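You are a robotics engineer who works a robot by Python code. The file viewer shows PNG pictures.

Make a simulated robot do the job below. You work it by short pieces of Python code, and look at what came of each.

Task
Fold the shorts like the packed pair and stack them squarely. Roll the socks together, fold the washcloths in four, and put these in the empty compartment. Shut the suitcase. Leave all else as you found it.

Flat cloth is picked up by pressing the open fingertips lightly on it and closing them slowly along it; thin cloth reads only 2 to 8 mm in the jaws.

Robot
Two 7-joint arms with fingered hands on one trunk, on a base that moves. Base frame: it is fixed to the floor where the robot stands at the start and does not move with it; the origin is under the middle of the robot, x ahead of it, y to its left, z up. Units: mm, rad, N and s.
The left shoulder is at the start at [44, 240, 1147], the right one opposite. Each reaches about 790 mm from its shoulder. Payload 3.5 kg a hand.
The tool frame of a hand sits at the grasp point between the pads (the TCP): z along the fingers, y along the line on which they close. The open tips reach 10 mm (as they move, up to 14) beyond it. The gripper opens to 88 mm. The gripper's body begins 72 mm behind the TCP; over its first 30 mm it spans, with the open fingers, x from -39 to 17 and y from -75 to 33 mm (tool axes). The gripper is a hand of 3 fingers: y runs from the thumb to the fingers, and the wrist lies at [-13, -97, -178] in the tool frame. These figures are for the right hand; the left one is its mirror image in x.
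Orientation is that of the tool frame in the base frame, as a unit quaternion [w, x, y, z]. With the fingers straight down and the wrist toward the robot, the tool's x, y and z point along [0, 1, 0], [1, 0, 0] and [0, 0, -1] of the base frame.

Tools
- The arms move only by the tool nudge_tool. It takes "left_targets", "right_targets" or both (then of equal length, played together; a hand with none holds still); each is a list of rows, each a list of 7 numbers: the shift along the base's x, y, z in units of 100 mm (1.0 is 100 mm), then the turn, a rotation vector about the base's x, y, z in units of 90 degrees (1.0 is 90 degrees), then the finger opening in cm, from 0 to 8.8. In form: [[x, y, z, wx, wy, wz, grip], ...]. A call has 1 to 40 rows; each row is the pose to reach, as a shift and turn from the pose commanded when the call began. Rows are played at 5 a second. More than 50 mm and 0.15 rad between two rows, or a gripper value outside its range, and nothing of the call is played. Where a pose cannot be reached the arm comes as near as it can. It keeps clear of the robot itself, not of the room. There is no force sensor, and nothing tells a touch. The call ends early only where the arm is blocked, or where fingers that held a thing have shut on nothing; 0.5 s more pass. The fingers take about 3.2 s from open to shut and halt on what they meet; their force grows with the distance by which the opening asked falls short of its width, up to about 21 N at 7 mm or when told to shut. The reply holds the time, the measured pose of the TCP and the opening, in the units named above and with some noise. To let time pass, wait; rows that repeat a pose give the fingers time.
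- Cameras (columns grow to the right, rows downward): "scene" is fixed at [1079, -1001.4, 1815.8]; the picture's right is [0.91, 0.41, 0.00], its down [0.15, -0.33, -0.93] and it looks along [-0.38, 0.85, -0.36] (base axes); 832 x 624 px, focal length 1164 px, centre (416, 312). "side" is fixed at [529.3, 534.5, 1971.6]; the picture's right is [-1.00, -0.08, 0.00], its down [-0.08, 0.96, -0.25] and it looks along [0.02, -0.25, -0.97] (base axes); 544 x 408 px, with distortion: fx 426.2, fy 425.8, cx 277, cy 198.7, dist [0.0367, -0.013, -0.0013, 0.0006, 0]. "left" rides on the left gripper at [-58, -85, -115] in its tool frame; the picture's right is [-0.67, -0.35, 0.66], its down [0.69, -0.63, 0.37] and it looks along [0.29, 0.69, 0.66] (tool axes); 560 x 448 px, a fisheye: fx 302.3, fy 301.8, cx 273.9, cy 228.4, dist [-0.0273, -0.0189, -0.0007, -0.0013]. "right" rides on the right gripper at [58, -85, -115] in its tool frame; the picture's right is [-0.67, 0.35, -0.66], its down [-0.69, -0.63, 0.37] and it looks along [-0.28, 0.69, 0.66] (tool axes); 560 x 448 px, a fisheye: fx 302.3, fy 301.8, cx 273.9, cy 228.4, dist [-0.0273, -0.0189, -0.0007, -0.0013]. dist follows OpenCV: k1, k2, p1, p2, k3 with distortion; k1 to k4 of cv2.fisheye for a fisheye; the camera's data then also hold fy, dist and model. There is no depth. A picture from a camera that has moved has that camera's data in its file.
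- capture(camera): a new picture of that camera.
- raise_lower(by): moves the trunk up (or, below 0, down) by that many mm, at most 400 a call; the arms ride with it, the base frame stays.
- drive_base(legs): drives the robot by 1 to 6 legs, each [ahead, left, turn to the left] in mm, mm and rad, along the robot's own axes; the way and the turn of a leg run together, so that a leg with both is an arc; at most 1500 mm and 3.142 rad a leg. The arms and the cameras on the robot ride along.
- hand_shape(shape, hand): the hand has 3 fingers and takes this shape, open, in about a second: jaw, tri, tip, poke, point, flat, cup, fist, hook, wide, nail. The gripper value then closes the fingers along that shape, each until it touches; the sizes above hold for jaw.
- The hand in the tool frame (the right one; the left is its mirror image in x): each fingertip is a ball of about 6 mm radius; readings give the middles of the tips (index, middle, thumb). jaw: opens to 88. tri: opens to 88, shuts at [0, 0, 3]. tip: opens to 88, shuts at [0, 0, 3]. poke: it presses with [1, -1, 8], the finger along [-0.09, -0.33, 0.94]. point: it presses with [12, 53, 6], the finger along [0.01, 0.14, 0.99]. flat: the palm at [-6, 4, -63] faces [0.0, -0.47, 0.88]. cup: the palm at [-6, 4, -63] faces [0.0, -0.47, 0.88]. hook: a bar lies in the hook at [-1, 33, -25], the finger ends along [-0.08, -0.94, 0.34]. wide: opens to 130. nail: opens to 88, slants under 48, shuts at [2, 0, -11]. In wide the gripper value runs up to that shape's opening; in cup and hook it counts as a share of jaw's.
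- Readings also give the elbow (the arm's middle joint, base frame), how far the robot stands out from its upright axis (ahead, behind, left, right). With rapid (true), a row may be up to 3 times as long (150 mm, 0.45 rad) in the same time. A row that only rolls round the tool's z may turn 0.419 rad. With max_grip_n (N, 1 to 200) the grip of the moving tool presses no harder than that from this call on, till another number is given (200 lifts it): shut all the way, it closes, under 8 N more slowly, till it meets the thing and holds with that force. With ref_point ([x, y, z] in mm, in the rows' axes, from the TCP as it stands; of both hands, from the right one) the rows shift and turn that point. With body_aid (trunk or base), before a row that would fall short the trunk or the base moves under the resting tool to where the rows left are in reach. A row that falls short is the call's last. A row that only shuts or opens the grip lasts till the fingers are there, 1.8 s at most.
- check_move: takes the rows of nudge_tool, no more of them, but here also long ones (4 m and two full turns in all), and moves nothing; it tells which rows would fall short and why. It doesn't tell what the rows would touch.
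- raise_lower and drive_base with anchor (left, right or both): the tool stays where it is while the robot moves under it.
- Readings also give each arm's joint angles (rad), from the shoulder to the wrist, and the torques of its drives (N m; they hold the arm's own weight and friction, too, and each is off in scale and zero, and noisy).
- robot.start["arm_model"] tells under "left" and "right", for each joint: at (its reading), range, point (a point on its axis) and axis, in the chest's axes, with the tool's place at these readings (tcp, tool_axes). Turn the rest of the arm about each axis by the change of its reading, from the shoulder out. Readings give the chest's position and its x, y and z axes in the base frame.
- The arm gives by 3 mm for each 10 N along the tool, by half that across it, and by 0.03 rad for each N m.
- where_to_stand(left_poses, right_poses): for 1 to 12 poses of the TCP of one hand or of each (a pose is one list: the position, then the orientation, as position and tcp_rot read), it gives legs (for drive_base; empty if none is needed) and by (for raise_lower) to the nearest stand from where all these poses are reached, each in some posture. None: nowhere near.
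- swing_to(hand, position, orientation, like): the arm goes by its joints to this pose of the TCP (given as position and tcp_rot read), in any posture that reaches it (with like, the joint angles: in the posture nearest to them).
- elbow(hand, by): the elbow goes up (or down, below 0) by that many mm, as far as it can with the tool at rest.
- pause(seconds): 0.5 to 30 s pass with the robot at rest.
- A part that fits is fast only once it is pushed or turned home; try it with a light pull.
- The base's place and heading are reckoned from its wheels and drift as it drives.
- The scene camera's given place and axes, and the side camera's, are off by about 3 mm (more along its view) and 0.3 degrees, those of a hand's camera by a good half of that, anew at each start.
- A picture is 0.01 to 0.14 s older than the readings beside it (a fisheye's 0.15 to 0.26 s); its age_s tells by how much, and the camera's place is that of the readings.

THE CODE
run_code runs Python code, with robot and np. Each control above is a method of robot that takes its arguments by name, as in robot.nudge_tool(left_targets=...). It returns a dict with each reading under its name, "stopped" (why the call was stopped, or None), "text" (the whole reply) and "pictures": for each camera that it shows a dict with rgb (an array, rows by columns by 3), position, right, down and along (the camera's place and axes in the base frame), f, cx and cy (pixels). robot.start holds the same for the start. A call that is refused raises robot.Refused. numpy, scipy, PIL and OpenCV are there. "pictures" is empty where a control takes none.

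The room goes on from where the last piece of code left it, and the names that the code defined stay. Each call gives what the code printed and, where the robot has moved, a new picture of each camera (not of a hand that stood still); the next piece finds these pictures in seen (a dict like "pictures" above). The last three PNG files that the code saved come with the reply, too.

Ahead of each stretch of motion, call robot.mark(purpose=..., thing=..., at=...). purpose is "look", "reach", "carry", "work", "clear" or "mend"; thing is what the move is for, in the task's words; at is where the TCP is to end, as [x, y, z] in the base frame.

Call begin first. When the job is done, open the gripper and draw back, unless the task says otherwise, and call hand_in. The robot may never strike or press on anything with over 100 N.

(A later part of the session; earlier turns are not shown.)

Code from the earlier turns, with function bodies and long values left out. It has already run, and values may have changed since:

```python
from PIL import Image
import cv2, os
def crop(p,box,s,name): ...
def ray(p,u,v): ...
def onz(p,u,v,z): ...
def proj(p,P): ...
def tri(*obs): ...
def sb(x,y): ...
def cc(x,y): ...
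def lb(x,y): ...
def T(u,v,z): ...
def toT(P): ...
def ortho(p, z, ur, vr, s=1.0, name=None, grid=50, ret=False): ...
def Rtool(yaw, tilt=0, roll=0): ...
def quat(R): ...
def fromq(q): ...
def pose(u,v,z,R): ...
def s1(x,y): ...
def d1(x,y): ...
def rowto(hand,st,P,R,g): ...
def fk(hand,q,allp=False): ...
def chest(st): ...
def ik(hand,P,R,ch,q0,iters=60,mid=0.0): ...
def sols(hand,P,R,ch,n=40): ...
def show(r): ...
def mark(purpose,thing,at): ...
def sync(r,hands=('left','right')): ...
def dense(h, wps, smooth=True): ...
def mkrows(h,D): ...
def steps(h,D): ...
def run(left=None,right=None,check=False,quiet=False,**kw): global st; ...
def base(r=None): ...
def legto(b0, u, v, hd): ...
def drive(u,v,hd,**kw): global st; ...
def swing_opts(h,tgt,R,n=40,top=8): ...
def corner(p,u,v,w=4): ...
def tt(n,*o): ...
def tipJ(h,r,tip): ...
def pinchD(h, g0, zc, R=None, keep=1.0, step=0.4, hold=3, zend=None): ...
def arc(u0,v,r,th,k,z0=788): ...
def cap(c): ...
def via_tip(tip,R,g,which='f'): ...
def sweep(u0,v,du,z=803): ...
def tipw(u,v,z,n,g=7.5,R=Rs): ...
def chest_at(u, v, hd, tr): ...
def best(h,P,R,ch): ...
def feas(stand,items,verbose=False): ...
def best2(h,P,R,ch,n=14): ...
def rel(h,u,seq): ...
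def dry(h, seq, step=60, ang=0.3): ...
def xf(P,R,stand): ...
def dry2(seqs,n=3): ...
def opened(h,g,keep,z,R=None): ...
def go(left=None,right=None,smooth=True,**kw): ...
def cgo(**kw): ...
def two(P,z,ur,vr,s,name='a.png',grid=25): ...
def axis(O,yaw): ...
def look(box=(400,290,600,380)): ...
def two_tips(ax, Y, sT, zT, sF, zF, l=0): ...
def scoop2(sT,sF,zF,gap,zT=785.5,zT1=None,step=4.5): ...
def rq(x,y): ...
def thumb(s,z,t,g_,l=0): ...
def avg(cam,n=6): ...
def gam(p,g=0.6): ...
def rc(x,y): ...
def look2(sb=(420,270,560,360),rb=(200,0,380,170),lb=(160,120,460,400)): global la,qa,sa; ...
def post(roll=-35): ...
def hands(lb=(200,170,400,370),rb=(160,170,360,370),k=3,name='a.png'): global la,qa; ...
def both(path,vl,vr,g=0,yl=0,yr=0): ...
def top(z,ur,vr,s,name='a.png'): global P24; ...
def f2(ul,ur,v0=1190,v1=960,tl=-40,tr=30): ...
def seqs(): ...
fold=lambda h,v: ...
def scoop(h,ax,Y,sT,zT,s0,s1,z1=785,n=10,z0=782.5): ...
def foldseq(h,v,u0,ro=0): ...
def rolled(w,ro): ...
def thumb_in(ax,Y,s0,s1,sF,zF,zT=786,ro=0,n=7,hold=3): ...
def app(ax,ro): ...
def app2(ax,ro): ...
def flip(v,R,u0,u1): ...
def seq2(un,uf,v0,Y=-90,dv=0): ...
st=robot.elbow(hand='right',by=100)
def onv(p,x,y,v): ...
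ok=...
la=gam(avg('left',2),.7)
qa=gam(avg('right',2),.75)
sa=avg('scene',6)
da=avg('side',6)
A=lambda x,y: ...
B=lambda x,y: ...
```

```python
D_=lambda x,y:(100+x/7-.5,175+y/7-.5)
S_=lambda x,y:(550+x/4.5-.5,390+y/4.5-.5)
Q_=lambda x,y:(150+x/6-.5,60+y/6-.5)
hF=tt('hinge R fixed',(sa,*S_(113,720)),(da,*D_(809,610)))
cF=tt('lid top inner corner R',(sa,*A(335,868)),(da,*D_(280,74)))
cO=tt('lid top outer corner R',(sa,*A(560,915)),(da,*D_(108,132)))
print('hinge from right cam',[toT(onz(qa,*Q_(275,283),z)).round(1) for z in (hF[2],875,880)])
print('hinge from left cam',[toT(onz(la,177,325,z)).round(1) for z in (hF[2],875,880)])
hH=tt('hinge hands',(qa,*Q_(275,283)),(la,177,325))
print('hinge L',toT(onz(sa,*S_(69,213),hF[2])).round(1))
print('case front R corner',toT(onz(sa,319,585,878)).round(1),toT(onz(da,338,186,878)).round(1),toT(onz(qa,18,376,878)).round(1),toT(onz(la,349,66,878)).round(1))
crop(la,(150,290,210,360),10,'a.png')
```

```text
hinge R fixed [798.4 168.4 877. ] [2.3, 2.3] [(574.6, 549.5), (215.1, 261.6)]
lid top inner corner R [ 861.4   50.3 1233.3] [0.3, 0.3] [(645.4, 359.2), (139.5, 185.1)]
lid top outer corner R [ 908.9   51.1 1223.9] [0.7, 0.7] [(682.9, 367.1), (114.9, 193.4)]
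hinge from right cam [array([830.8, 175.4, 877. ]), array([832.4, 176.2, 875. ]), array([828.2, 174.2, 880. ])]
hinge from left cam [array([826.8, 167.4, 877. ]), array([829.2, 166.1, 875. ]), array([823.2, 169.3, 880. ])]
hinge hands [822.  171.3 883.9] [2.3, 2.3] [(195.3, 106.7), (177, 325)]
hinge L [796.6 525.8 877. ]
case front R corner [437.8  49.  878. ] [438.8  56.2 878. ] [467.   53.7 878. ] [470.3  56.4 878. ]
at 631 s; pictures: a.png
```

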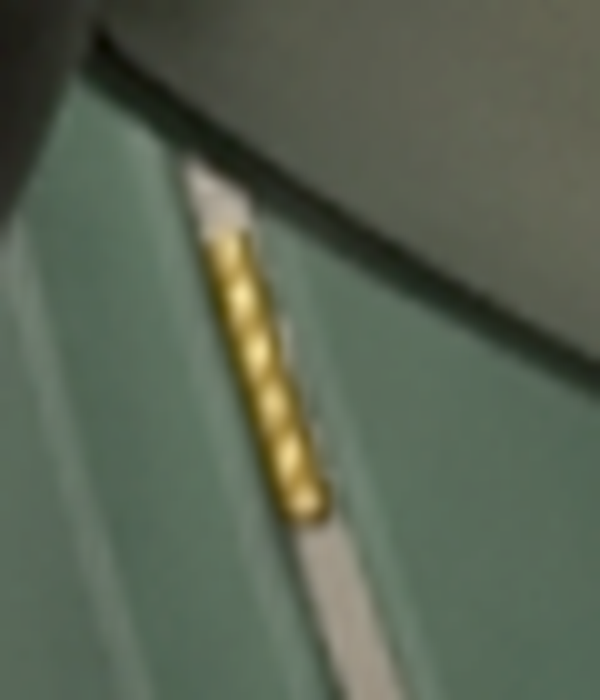

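```python
HU,HZ=828.,878.
LL,LD=393.7,27.0
def bar(a,v=332.):
    # a: lid opening angle (deg)
    r=np.radians(a);return np.array([HU-LL*np.cos(r)+LD*np.sin(r),v,HZ+LL*np.sin(r)+LD*np.cos(r)])
def hp(a,tilt,yaw=6,deep=9.,v=332.,dy=0.):
    R=Rtool(yaw,tilt);M=R.as_matrix();return bar(a,v)+deep*toT(M[:,2])+dy*toT(M[:,1]),R
print(bar(100),bar(60),bar(0))
print(st['text'][-900:])
cur=(170,372,-.6,149)
for t0 in (45,50,54):
    print(t0,feas(cur,[('right',*hp(a,t0)) for a in (100,90,80,70,60,50,40)]))
for ub in (-40,-70,-100):
  for t1 in (40,50):
    print(ub,t1,feas((ub,372,-.6,149),[('right',*hp(a,t1)) for a in (70,60,50,40,30,20,10,0)]))
print('box',[toT(onz(da,x,y,0)).round() for x,y in ((463,92),(442,38),(543,68))])
print('coffee table',[toT(onz(sa,x,y,z)).round() for x,y,z in ((77,437,0),(90,325,400),(10,510,0))])
```

```text
[ 922.955  332.    1261.03 ] [ 654.533  332.    1232.454] [434.3 332.  905. ]
, 23.9, 2.1], [-0.6, -24.7, 3.3]]
left_joint angles: [2.051, 0.586, -1.323, 1.644, 2.199, -1.295, 0.4]
left_joint torques: [14.82, 3.39, 6.88, -2.45, 0.03, 0.06, 0.05]
left_elbow: [330.0, 765.0, 1167.0]
right_position: [609.2, 226.4, 1049.4]
right_tcp_rot: [-0.044, 0.501, 0.861, -0.073]
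right_opening: 35.8
right_shape: jaw
right_fingertips: [[4.8, 23.7, 3.0], [-10.5, 24.1, 2.8], [-0.1, -25.1, 2.1]]
right_joint angles: [2.096, 1.806, -1.496, 1.925, 2.253, -1.562, 0.862]
right_joint torques: [10.04, -1.57, 6.95, -2.3, -0.02, 0.18, -0.03]
right_elbow: [362.0, -21.0, 1182.0]
left joints allow a turn about the tool's z of: [1.047, -1.745]
trunk travel left (down, up): [-149.0, 305.0]
robot x, y, heading: [34.6, 407.2, 0.333]
stands out: [550.0, 260.0, 310.0, 580.0]
chest position: [79.7, 419.5, 1066.5]
chest axes: [[0.9176, 0.312, -0.2461], [-0.3216, 0.9469, 0.0014], [0.2335, 0.0779, 0.9692]]
45 [0.92, 0.99, 0.83, 0.56, 0.32, 0.11, -1.0]
50 [0.96, 1.02, 0.77, 0.52, 0.28, 0.06, -1.0]
54 [1.0, 1.02, 0.73, 0.48, 0.25, 0.03, -1.0]
-40 40 [0.87, 0.98, 0.79, 0.52, 0.3, 0.16, 0.09, 0.13]
-40 50 [0.96, 1.01, 0.69, 0.44, 0.24, 0.12, 0.09, 0.15]
-70 40 [0.57, 0.95, 0.92, 0.63, 0.4, 0.25, 0.18, 0.21]
-70 50 [0.83, 1.05, 0.81, 0.54, 0.34, 0.21, 0.17, 0.23]
-100 40 [-1.0, 0.92, 1.05, 0.74, 0.51, 0.35, 0.28, 0.3]
-100 50 [0.46, 1.02, 0.95, 0.66, 0.47, 0.31, 0.27, 0.32]
box [array([-507., -472.,    0.]), array([-512., -793.,    0.]), array([-944., -492.,    0.])]
coffee table [array([-736., 2108.,    0.]), array([-658., 2133.,  400.]), array([-771., 1630.,    0.])]
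at 631 s; pictures: none, as the robot has not moved
```

```python
Pg,Rg=hp(100,50)
zt=toT(Rg.as_matrix()[:,2]);Ppre=Pg-65*zt
print(Pg,Ppre)
mark('reach','suitcase lid handle',Pg)
L=[((540,450,1020),Rtool(-62,-5),3.6,7),((470,620,1020),Rtool(-40,0),3.6,8)]
R_=[((735,170,1215),Rtool(8,20),3.4,8),(Ppre,Rg,3.0,7)]
ok=cgo(left=L,right=R_)
print(ok)
sa=avg('scene',3);da=avg('side',4);la=gam(avg('left',3),.8);qa=gam(avg('right',3),.8)
crop(gam(sa,.8),(540,190,700,340),6,'a.png')
ortho(gam(da,.75),825,(410,830),(30,670),1.7,'b.png')
ortho(la,825,(440,860),(30,670),1.7,'c.png')
```

```text
[ 929.812  332.721 1255.245] [ 880.292  327.516 1297.026]
left 15 rows; max step [39.29   0.059]
right 15 rows; max step [43.644  0.075]
left hand would fall short: row 11, 12, 13, 14, 15 (row 11: joint 4 at its end (1 is at the shoulder); short by 30.0 mm and 0.052 rad; the last pose is in reach with the trunk moved by -50.0 mm; with body_aid the robot looks for a place from which the rows are in reach)
False
at 631 s; pictures: scene, side, a.png, b.png, c.png
```

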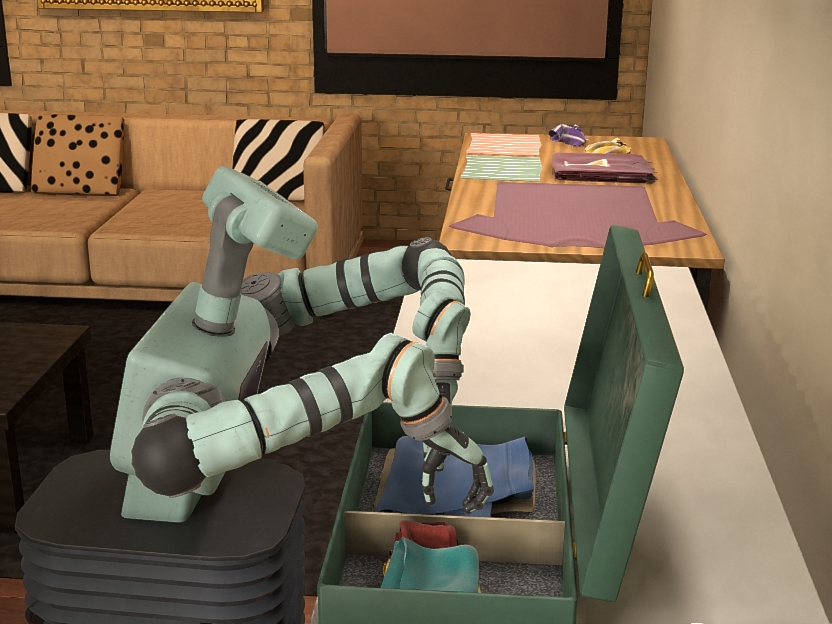

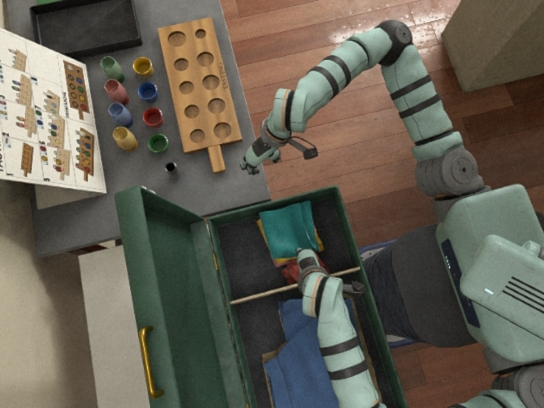

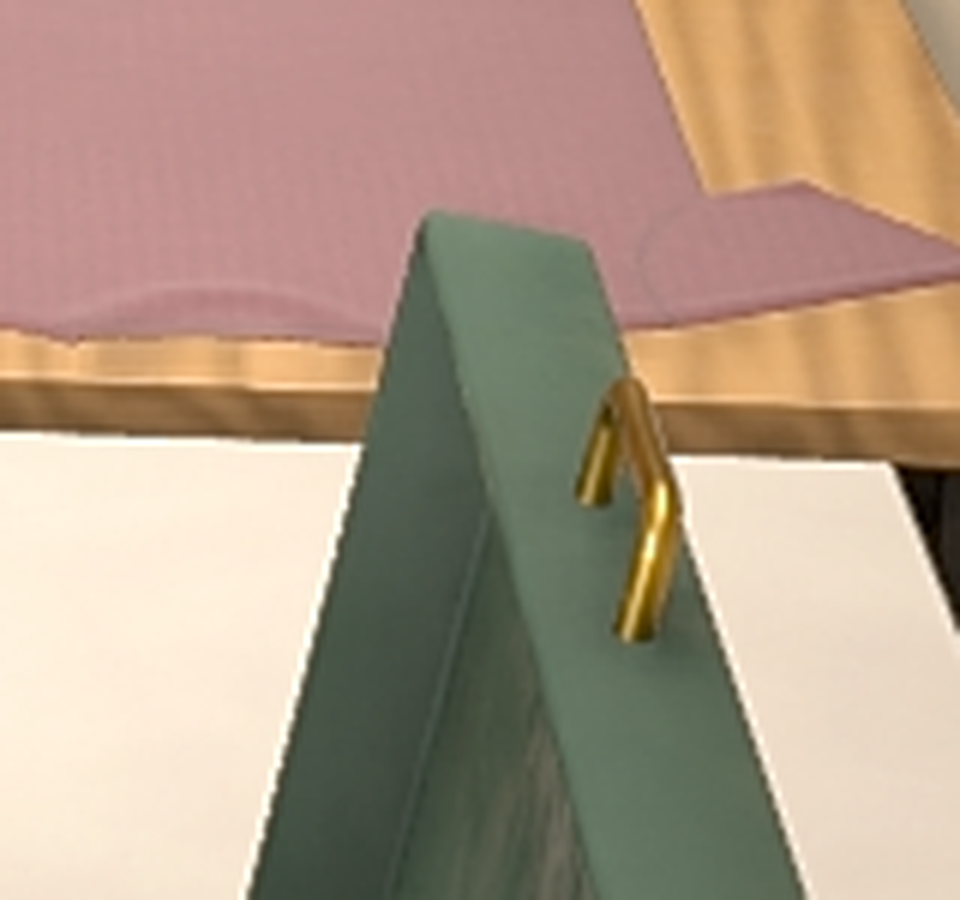

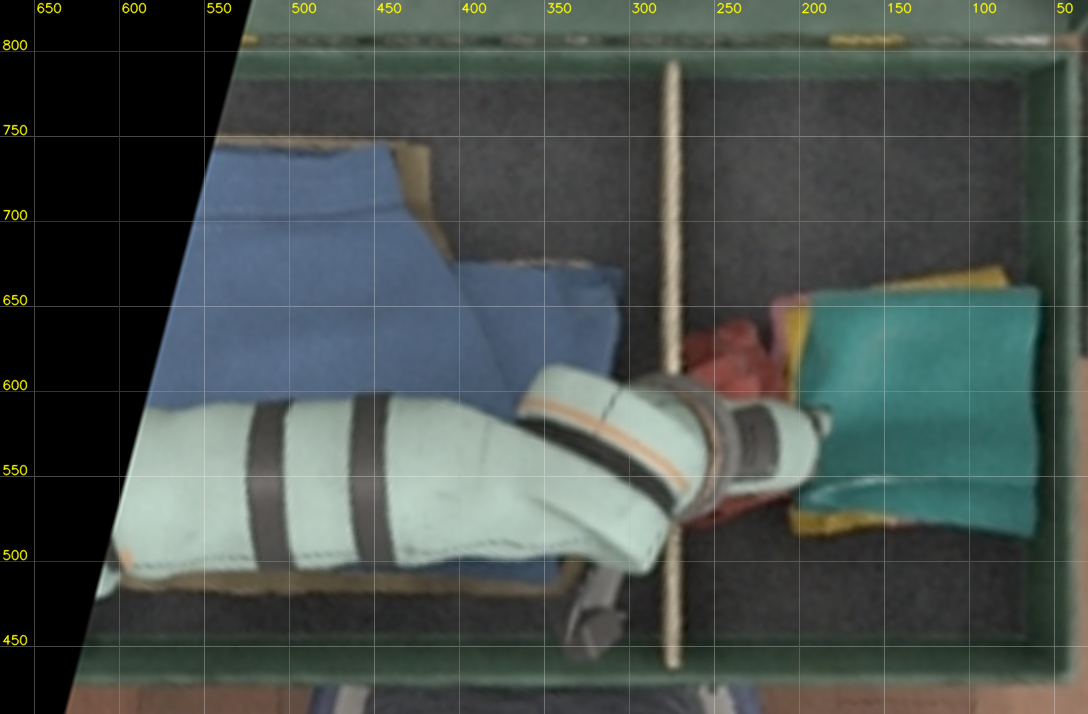

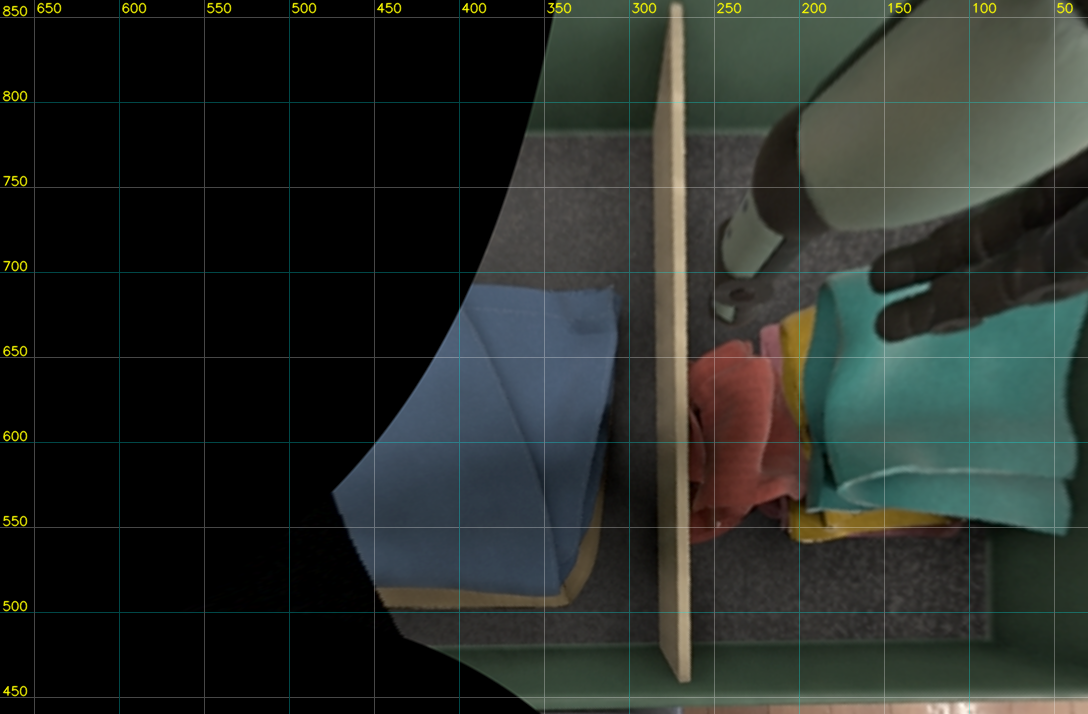

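```python
mark('reach','suitcase lid handle',Pg)
L=[((595,460,1020),Rtool(-62,-5),3.6,8),((580,630,1030),Rtool(-45,0),3.6,7)]
ok=cgo(left=L,right=R_)
print(ok)
if ok:
    sa=avg('scene',3);da=avg('side',4);la=gam(avg('left',3),.8);qa=gam(avg('right',3),.8)
    crop(gam(sa,.8),(540,190,700,340),6,'a.png')
    ortho(gam(da,.75),825,(410,830),(30,670),1.7,'b.png')
    ortho(la,825,(440,860),(30,670),1.7,'c.png')
```

```text
left 15 rows; max step [33.91   0.051]
right 15 rows; max step [43.644  0.075]
every row is in reach
left: T[ 580.2  628.  1029.9] y[ 0.71 -0.71  0.  ] z[ 0.  0. -1.] open 34.9 el[ 299.  888. 1172.] q[ 1.87  1.98 -1.25  2.31  2.37 -1.18  0.33]
    tips [[-4.9, 24.1, 2.5], [8.8, 23.9, 2.1], [-0.6, -24.7, 3.3]] tq [5.17, 0.84, 5.96, -3.31, 0.04, 0.23, 0.06]
right: T[ 880.   325.9 1296.9] y[0.64 0.07 0.77] z[ 0.76  0.08 -0.64] open 30.4 el[ 514.   73. 1251.] q[ 2.33  0.82 -1.41  1.28  1.09 -1.11  1.51]
    tips [[5.5, 21.1, 2.5], [-9.7, 20.4, 3.1], [0.0, -21.9, 1.6]] tq [18.51, 3.96, 6.21, -2.45, -0.39, -0.01, 0.03]
base [170. 372.] hd -0.6 chest [ 217.  371. 1066.] bow 14.3 travel [-149.0, 305.0] t 635.0
left joints allow a turn about the tool's z of: [0.698, -1.571]
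right joints allow a turn about the tool's z of: [1.222, -0.524]
True
at 635 s; pictures: scene, right, left, side, a.png, b.png, c.png
```

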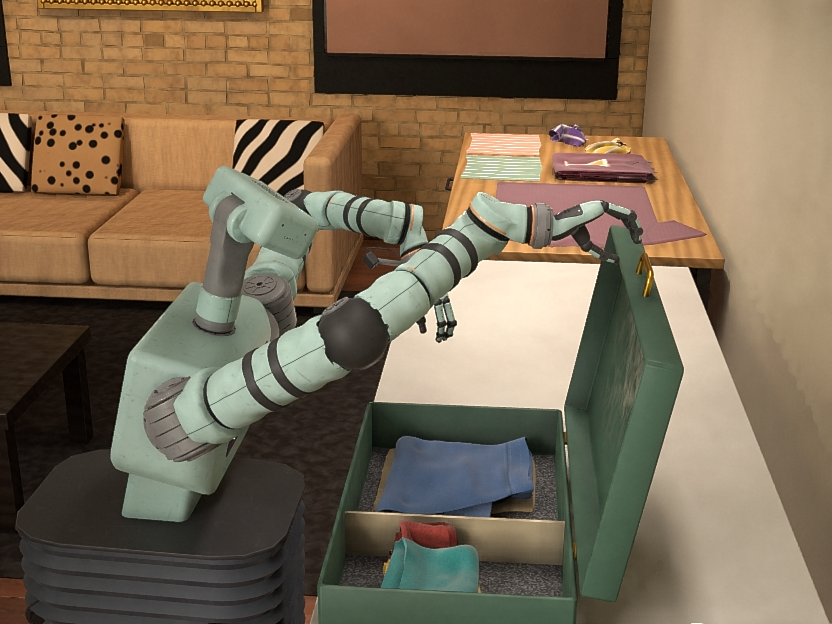

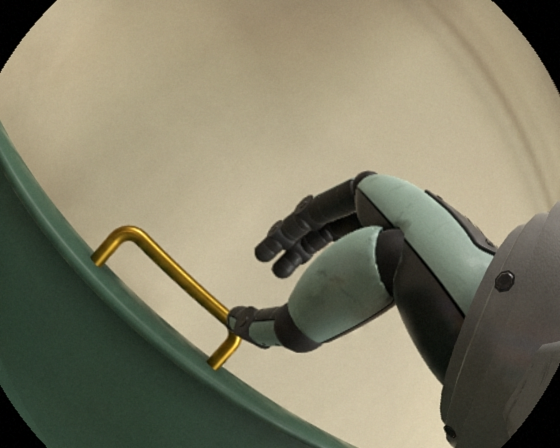

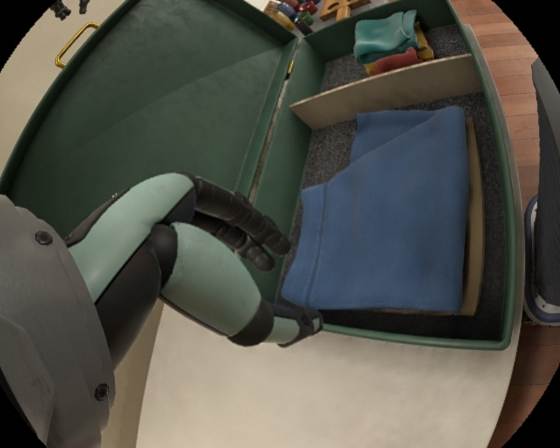

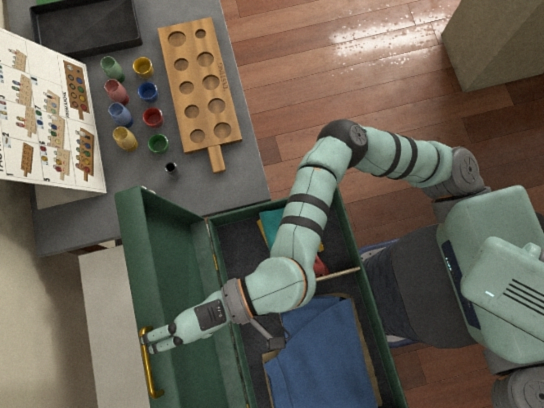

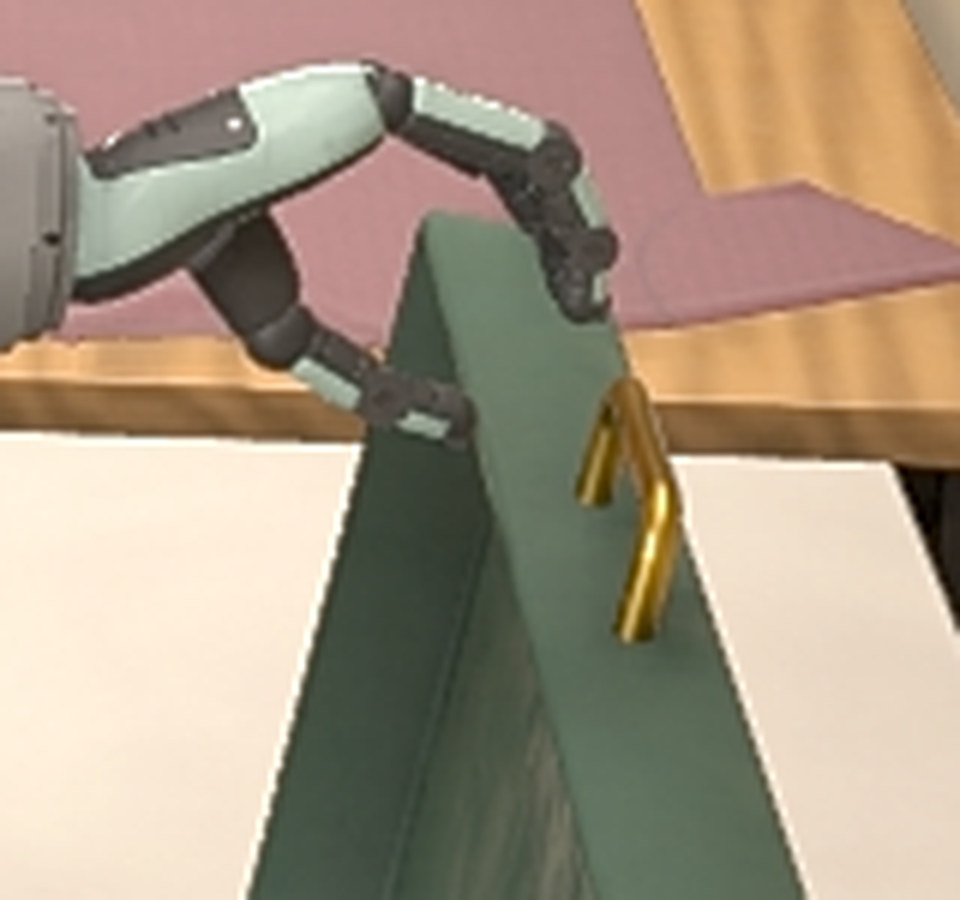

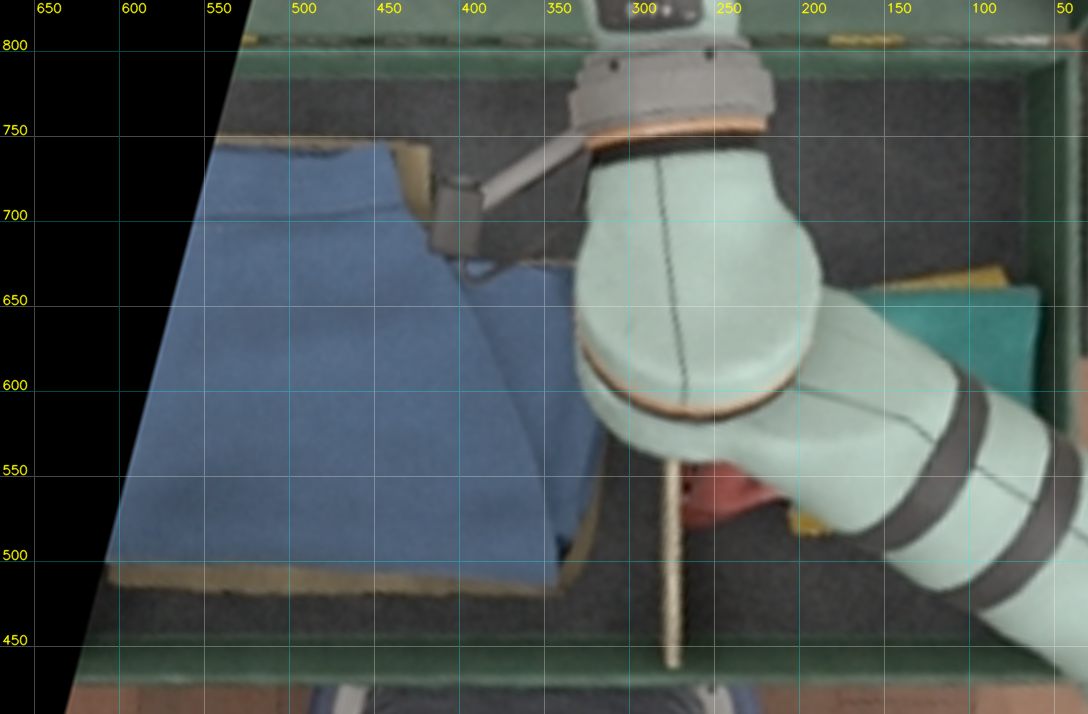

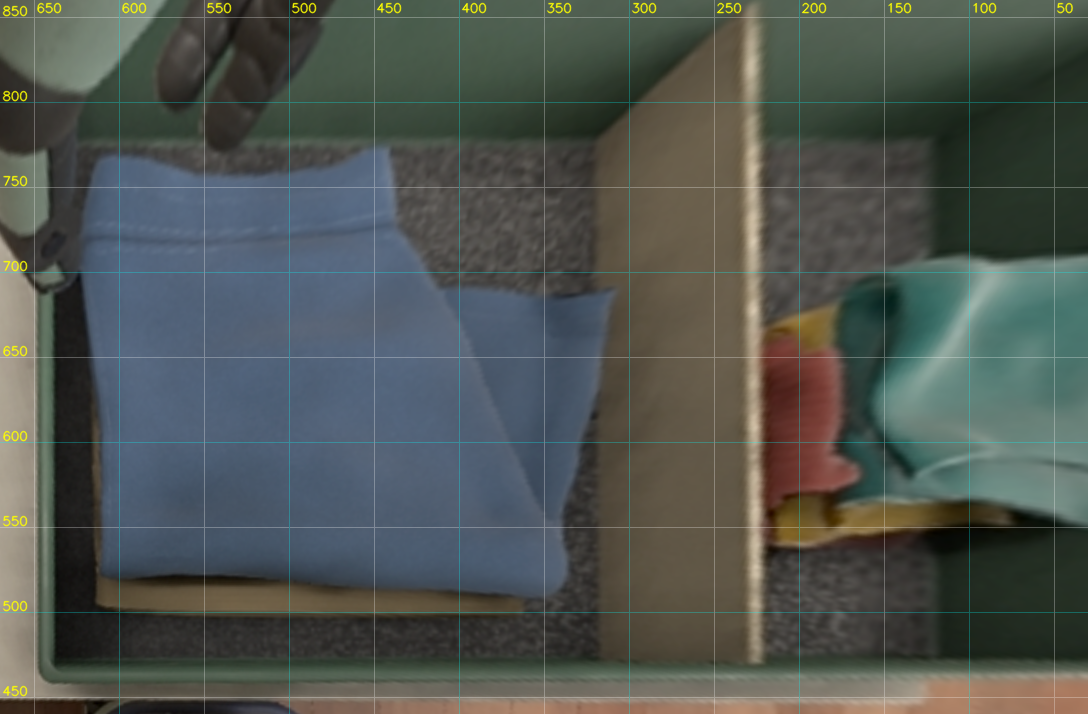

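```python
def ov(p,pts,box,k,name,col=(255,0,0)):
    im=np.array(Image.fromarray(p['rgb']).crop(box).resize((int((box[2]-box[0])*k),int((box[3]-box[1])*k)),Image.LANCZOS))
    for P in pts:
        x,y=proj(p,T(*P));cv2.circle(im,(int((x+.5-box[0])*k),int((y+.5-box[1])*k)),3,col,-1)
    Image.fromarray(im).save(name)
pts=[bar(100,v) for v in range(300,401,20)]+[np.array([918.6,v,1229.]) for v in (300,400)]
ov(qa,pts,(70,200,290,400),4.5,'a.png')
ov(la,pts,(40,0,120,90),10,'b.png')
Rm=fromq(st['right_tcp_rot']).as_matrix();tips=[toT(np.array(st['right_position'])+Rm@np.array(t)) for t in st['right_fingertips']]
print(np.round(tips,1))
ov(gam(sa,.8),[t-[30,2,0] for t in tips]+[p-[30,2,0] for p in pts],(590,200,680,310),9,'c.png')
```

```text
[[ 894.8  333.1 1311.5]
 [ 896.4  317.9 1310.5]
 [ 867.2  324.6 1279.1]]
at 635 s; pictures: a.png, b.png, c.png
```

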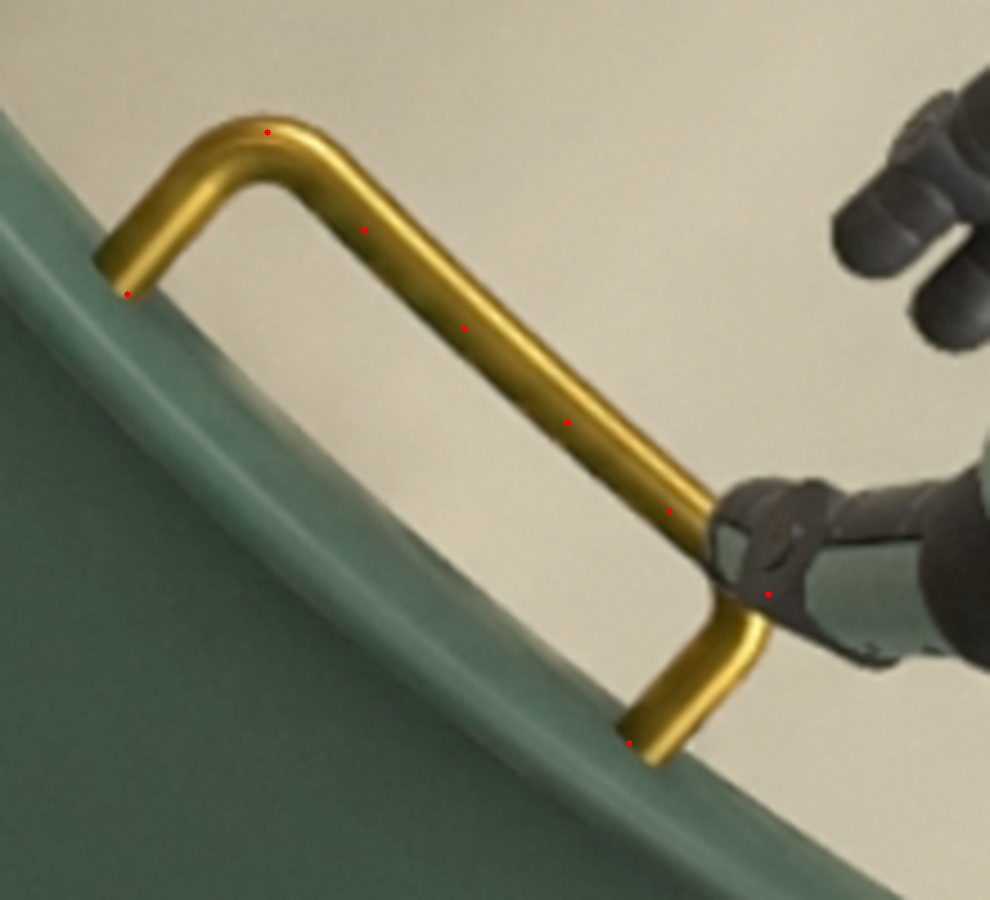

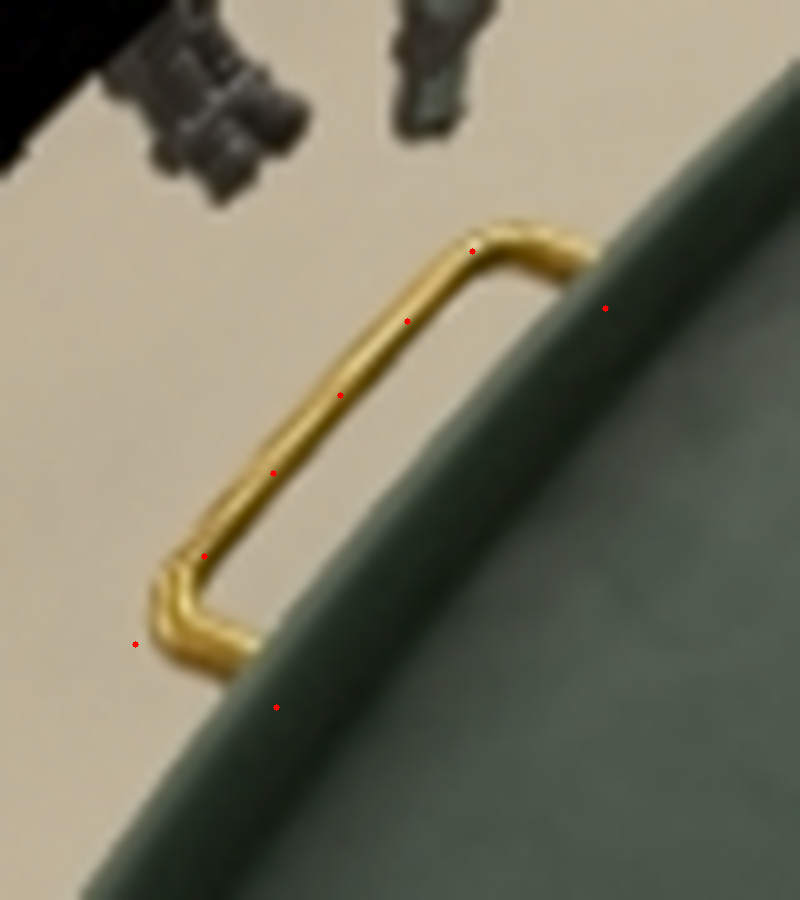

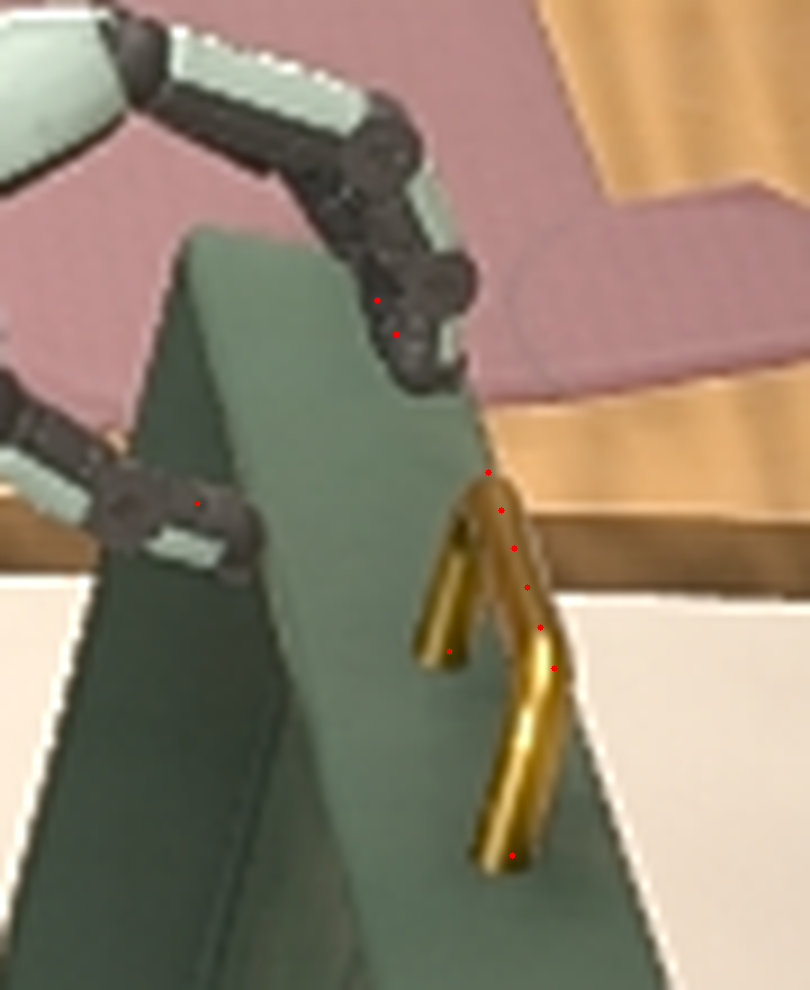

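```python
HU,HZ=823.5,880.
VG=340.
Pg,Rg=hp(100,50,yaw=4,deep=8,v=VG,dy=1.5)
zt=toT(Rg.as_matrix()[:,2]);print(Pg,bar(100))
mark('reach','suitcase lid handle',Pg)
ok=cgo(right=[(Pg-25*zt,Rg,2.7,2),(Pg,Rg,2.7,3),(Pg,Rg,0,1)])
print(ok)
sa=avg('scene',3);la=gam(avg('left',2),.8);qa=gam(avg('right',2),.8)
crop(gam(sa,.8),(590,210,690,320),9,'a.png')
crop(qa,(130,150,380,400),4,'b.png')
crop(la,(40,0,120,90),10,'c.png')
```

```text
[ 925.53   340.495 1259.037] [ 918.455  332.    1263.03 ]
right 6 rows; max step [20.813  0.017]
every row is in reach
left: T[ 580.6  627.9 1029.8] y[ 0.71 -0.71  0.  ] z[ 0.  0. -1.] open 34.9 el[ 298.  888. 1172.] q[ 1.87  1.99 -1.25  2.31  2.37 -1.19  0.33]
    tips [[-4.9, 24.1, 2.5], [8.8, 23.9, 2.1], [-0.6, -24.7, 3.3]] tq [5.07, 0.54, 5.9, -3.65, 0.02, 0.2, 0.14]
right: T[ 925.9  338.8 1258.2] y[0.64 0.05 0.76] z[ 0.76  0.06 -0.65] open 0.0 el[ 535.  107. 1227.] q[ 2.25  0.68 -1.43  1.09  0.98 -1.03  1.52]
    tips [[4.4, 2.1, 2.8], [-10.2, -0.6, 0.2], [0.3, -4.7, 2.0]] tq [25.16, 6.23, 7.61, -2.55, -0.77, 0.08, -0.04]
base [170. 372.] hd -0.6 chest [ 217.  371. 1066.] bow 14.3 travel [-149.0, 305.0] t 639.0
right joints allow a turn about the tool's z of: [0.873, -0.524]
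True
at 639 s; pictures: scene, right, side, a.png, b.png, c.png
```

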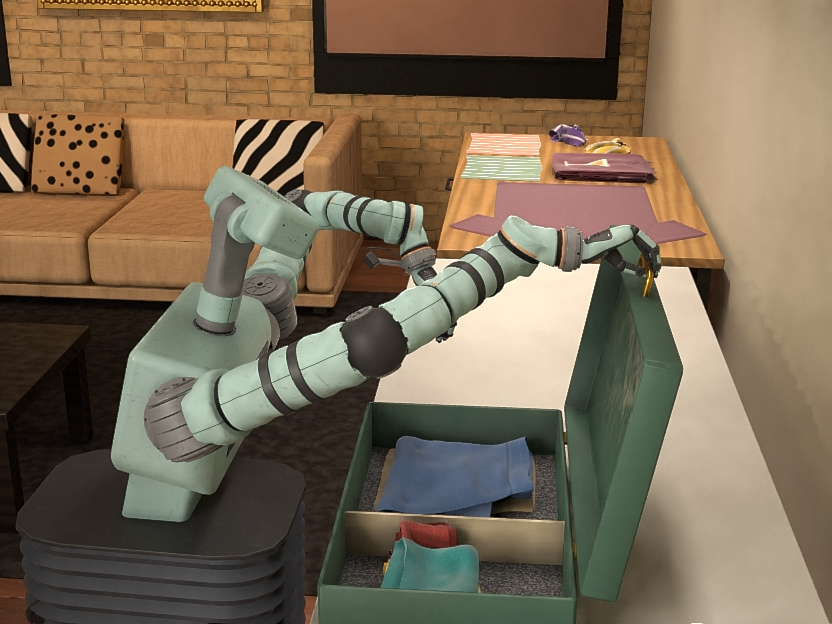

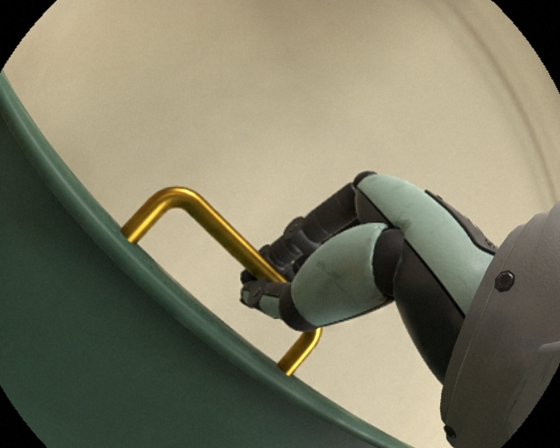

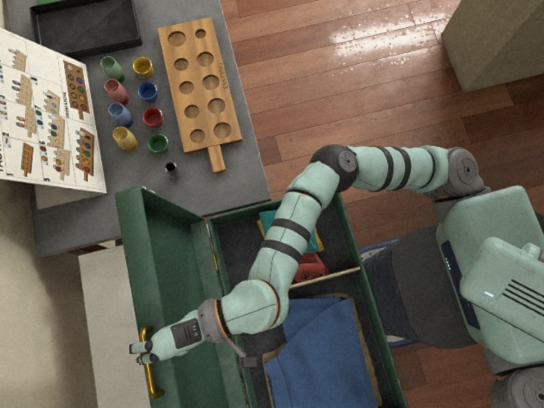

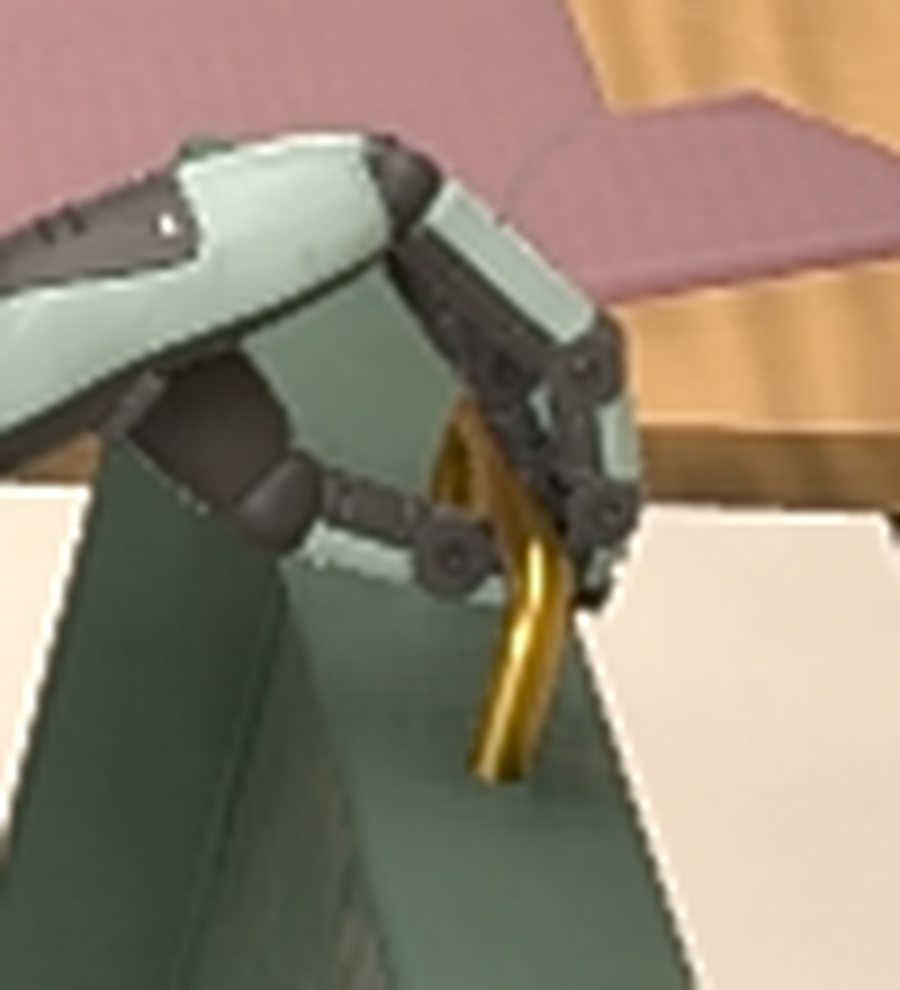

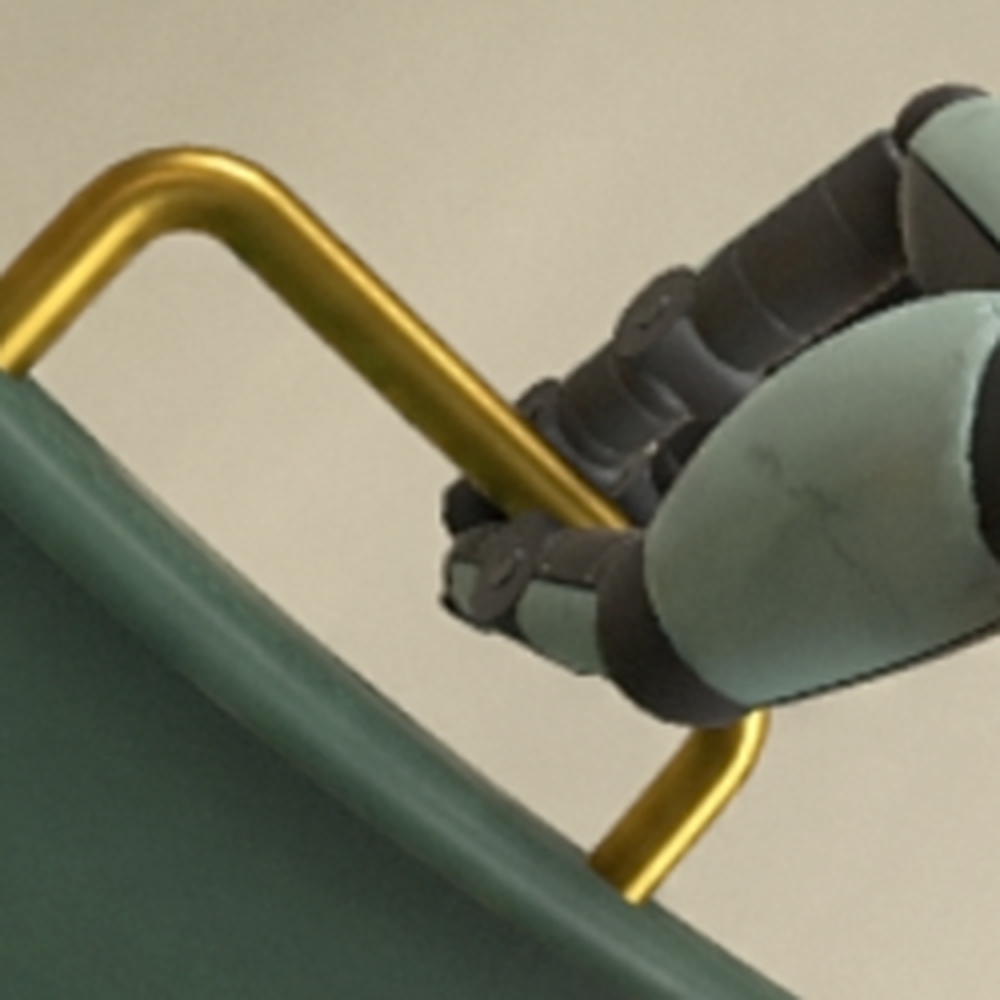

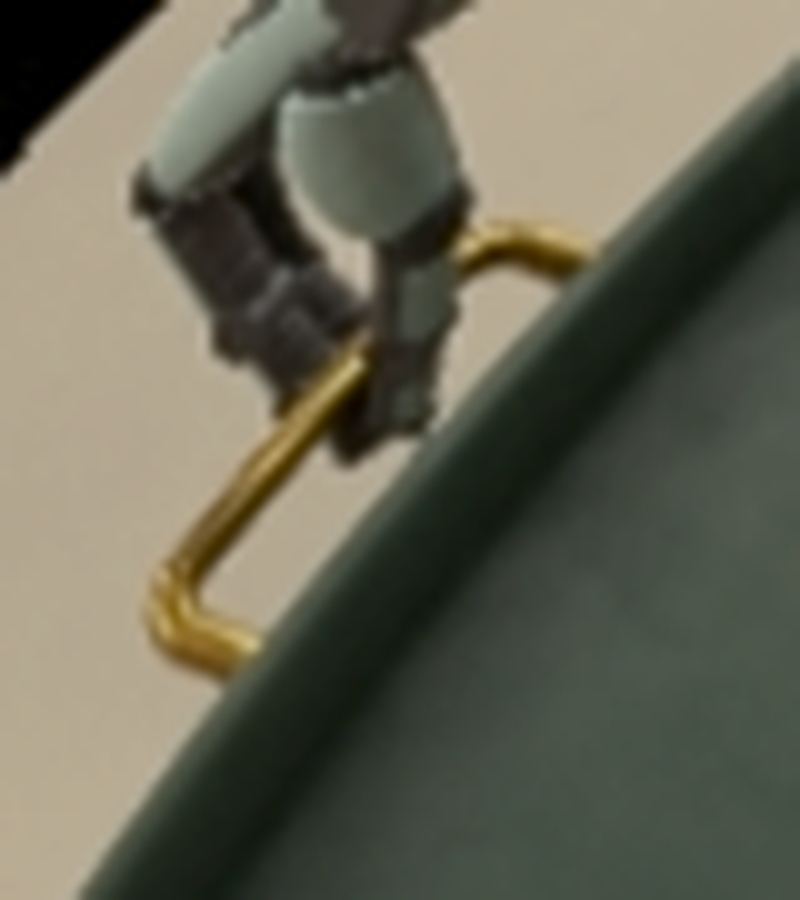

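```python
def arc(angles,tilt,yaw=4,deep=9,dy=0.):
    return [(*hp(a,tilt(a) if callable(tilt) else tilt,yaw=yaw,deep=deep,v=VG,dy=dy),0.0) for a in angles]
mark('work','suitcase lid',hp(65,48,4,9,VG)[0])
D=arc([99.4,98.2,96.5,94.5,92.3,90.2,88.6,88],50)
r=run(None,D,check=True)
if 'every row' in r['text']:
    run(None,D)
    sa=avg('scene',3);qa=gam(avg('right',2),.8)
    crop(gam(sa,.8),(510,200,690,340),5.5,'a.png')
    crop(qa,(130,150,380,400),4,'b.png')
```

```text
right 8 rows; max step [15.152  0.   ]
every row is in reach
left: T[ 580.4  627.7 1029.9] y[ 0.71 -0.71  0.  ] z[ 0.  0. -1.] open 34.9 el[ 299.  887. 1172.] q[ 1.87  1.98 -1.25  2.31  2.37 -1.18  0.33]
    tips [[-4.9, 24.1, 2.5], [8.8, 23.9, 2.1], [-0.6, -24.7, 3.3]] tq [4.82, 0.22, 5.37, -3.76, 0.05, 0.2, 0.07]
right: T[ 843.6  338.4 1268.6] y[0.64 0.04 0.77] z[ 0.77  0.06 -0.64] open 0.0 el[ 512.   62. 1250.] q[ 2.32  0.85 -1.41  1.5   1.06 -1.32  1.74]
    tips [[4.4, 2.1, 2.8], [-10.2, -0.6, 0.2], [-0.2, -5.2, 2.1]] tq [19.92, 2.33, 7.43, -2.27, -0.41, 0.09, 0.0]
base [170. 372.] hd -0.6 chest [ 217.  370. 1066.] bow 14.3 travel [-149.0, 305.0] t 640.9
right joints allow a turn about the tool's z of: [1.571, -0.698]
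at 641 s; pictures: scene, right, side, a.png, b.png
```

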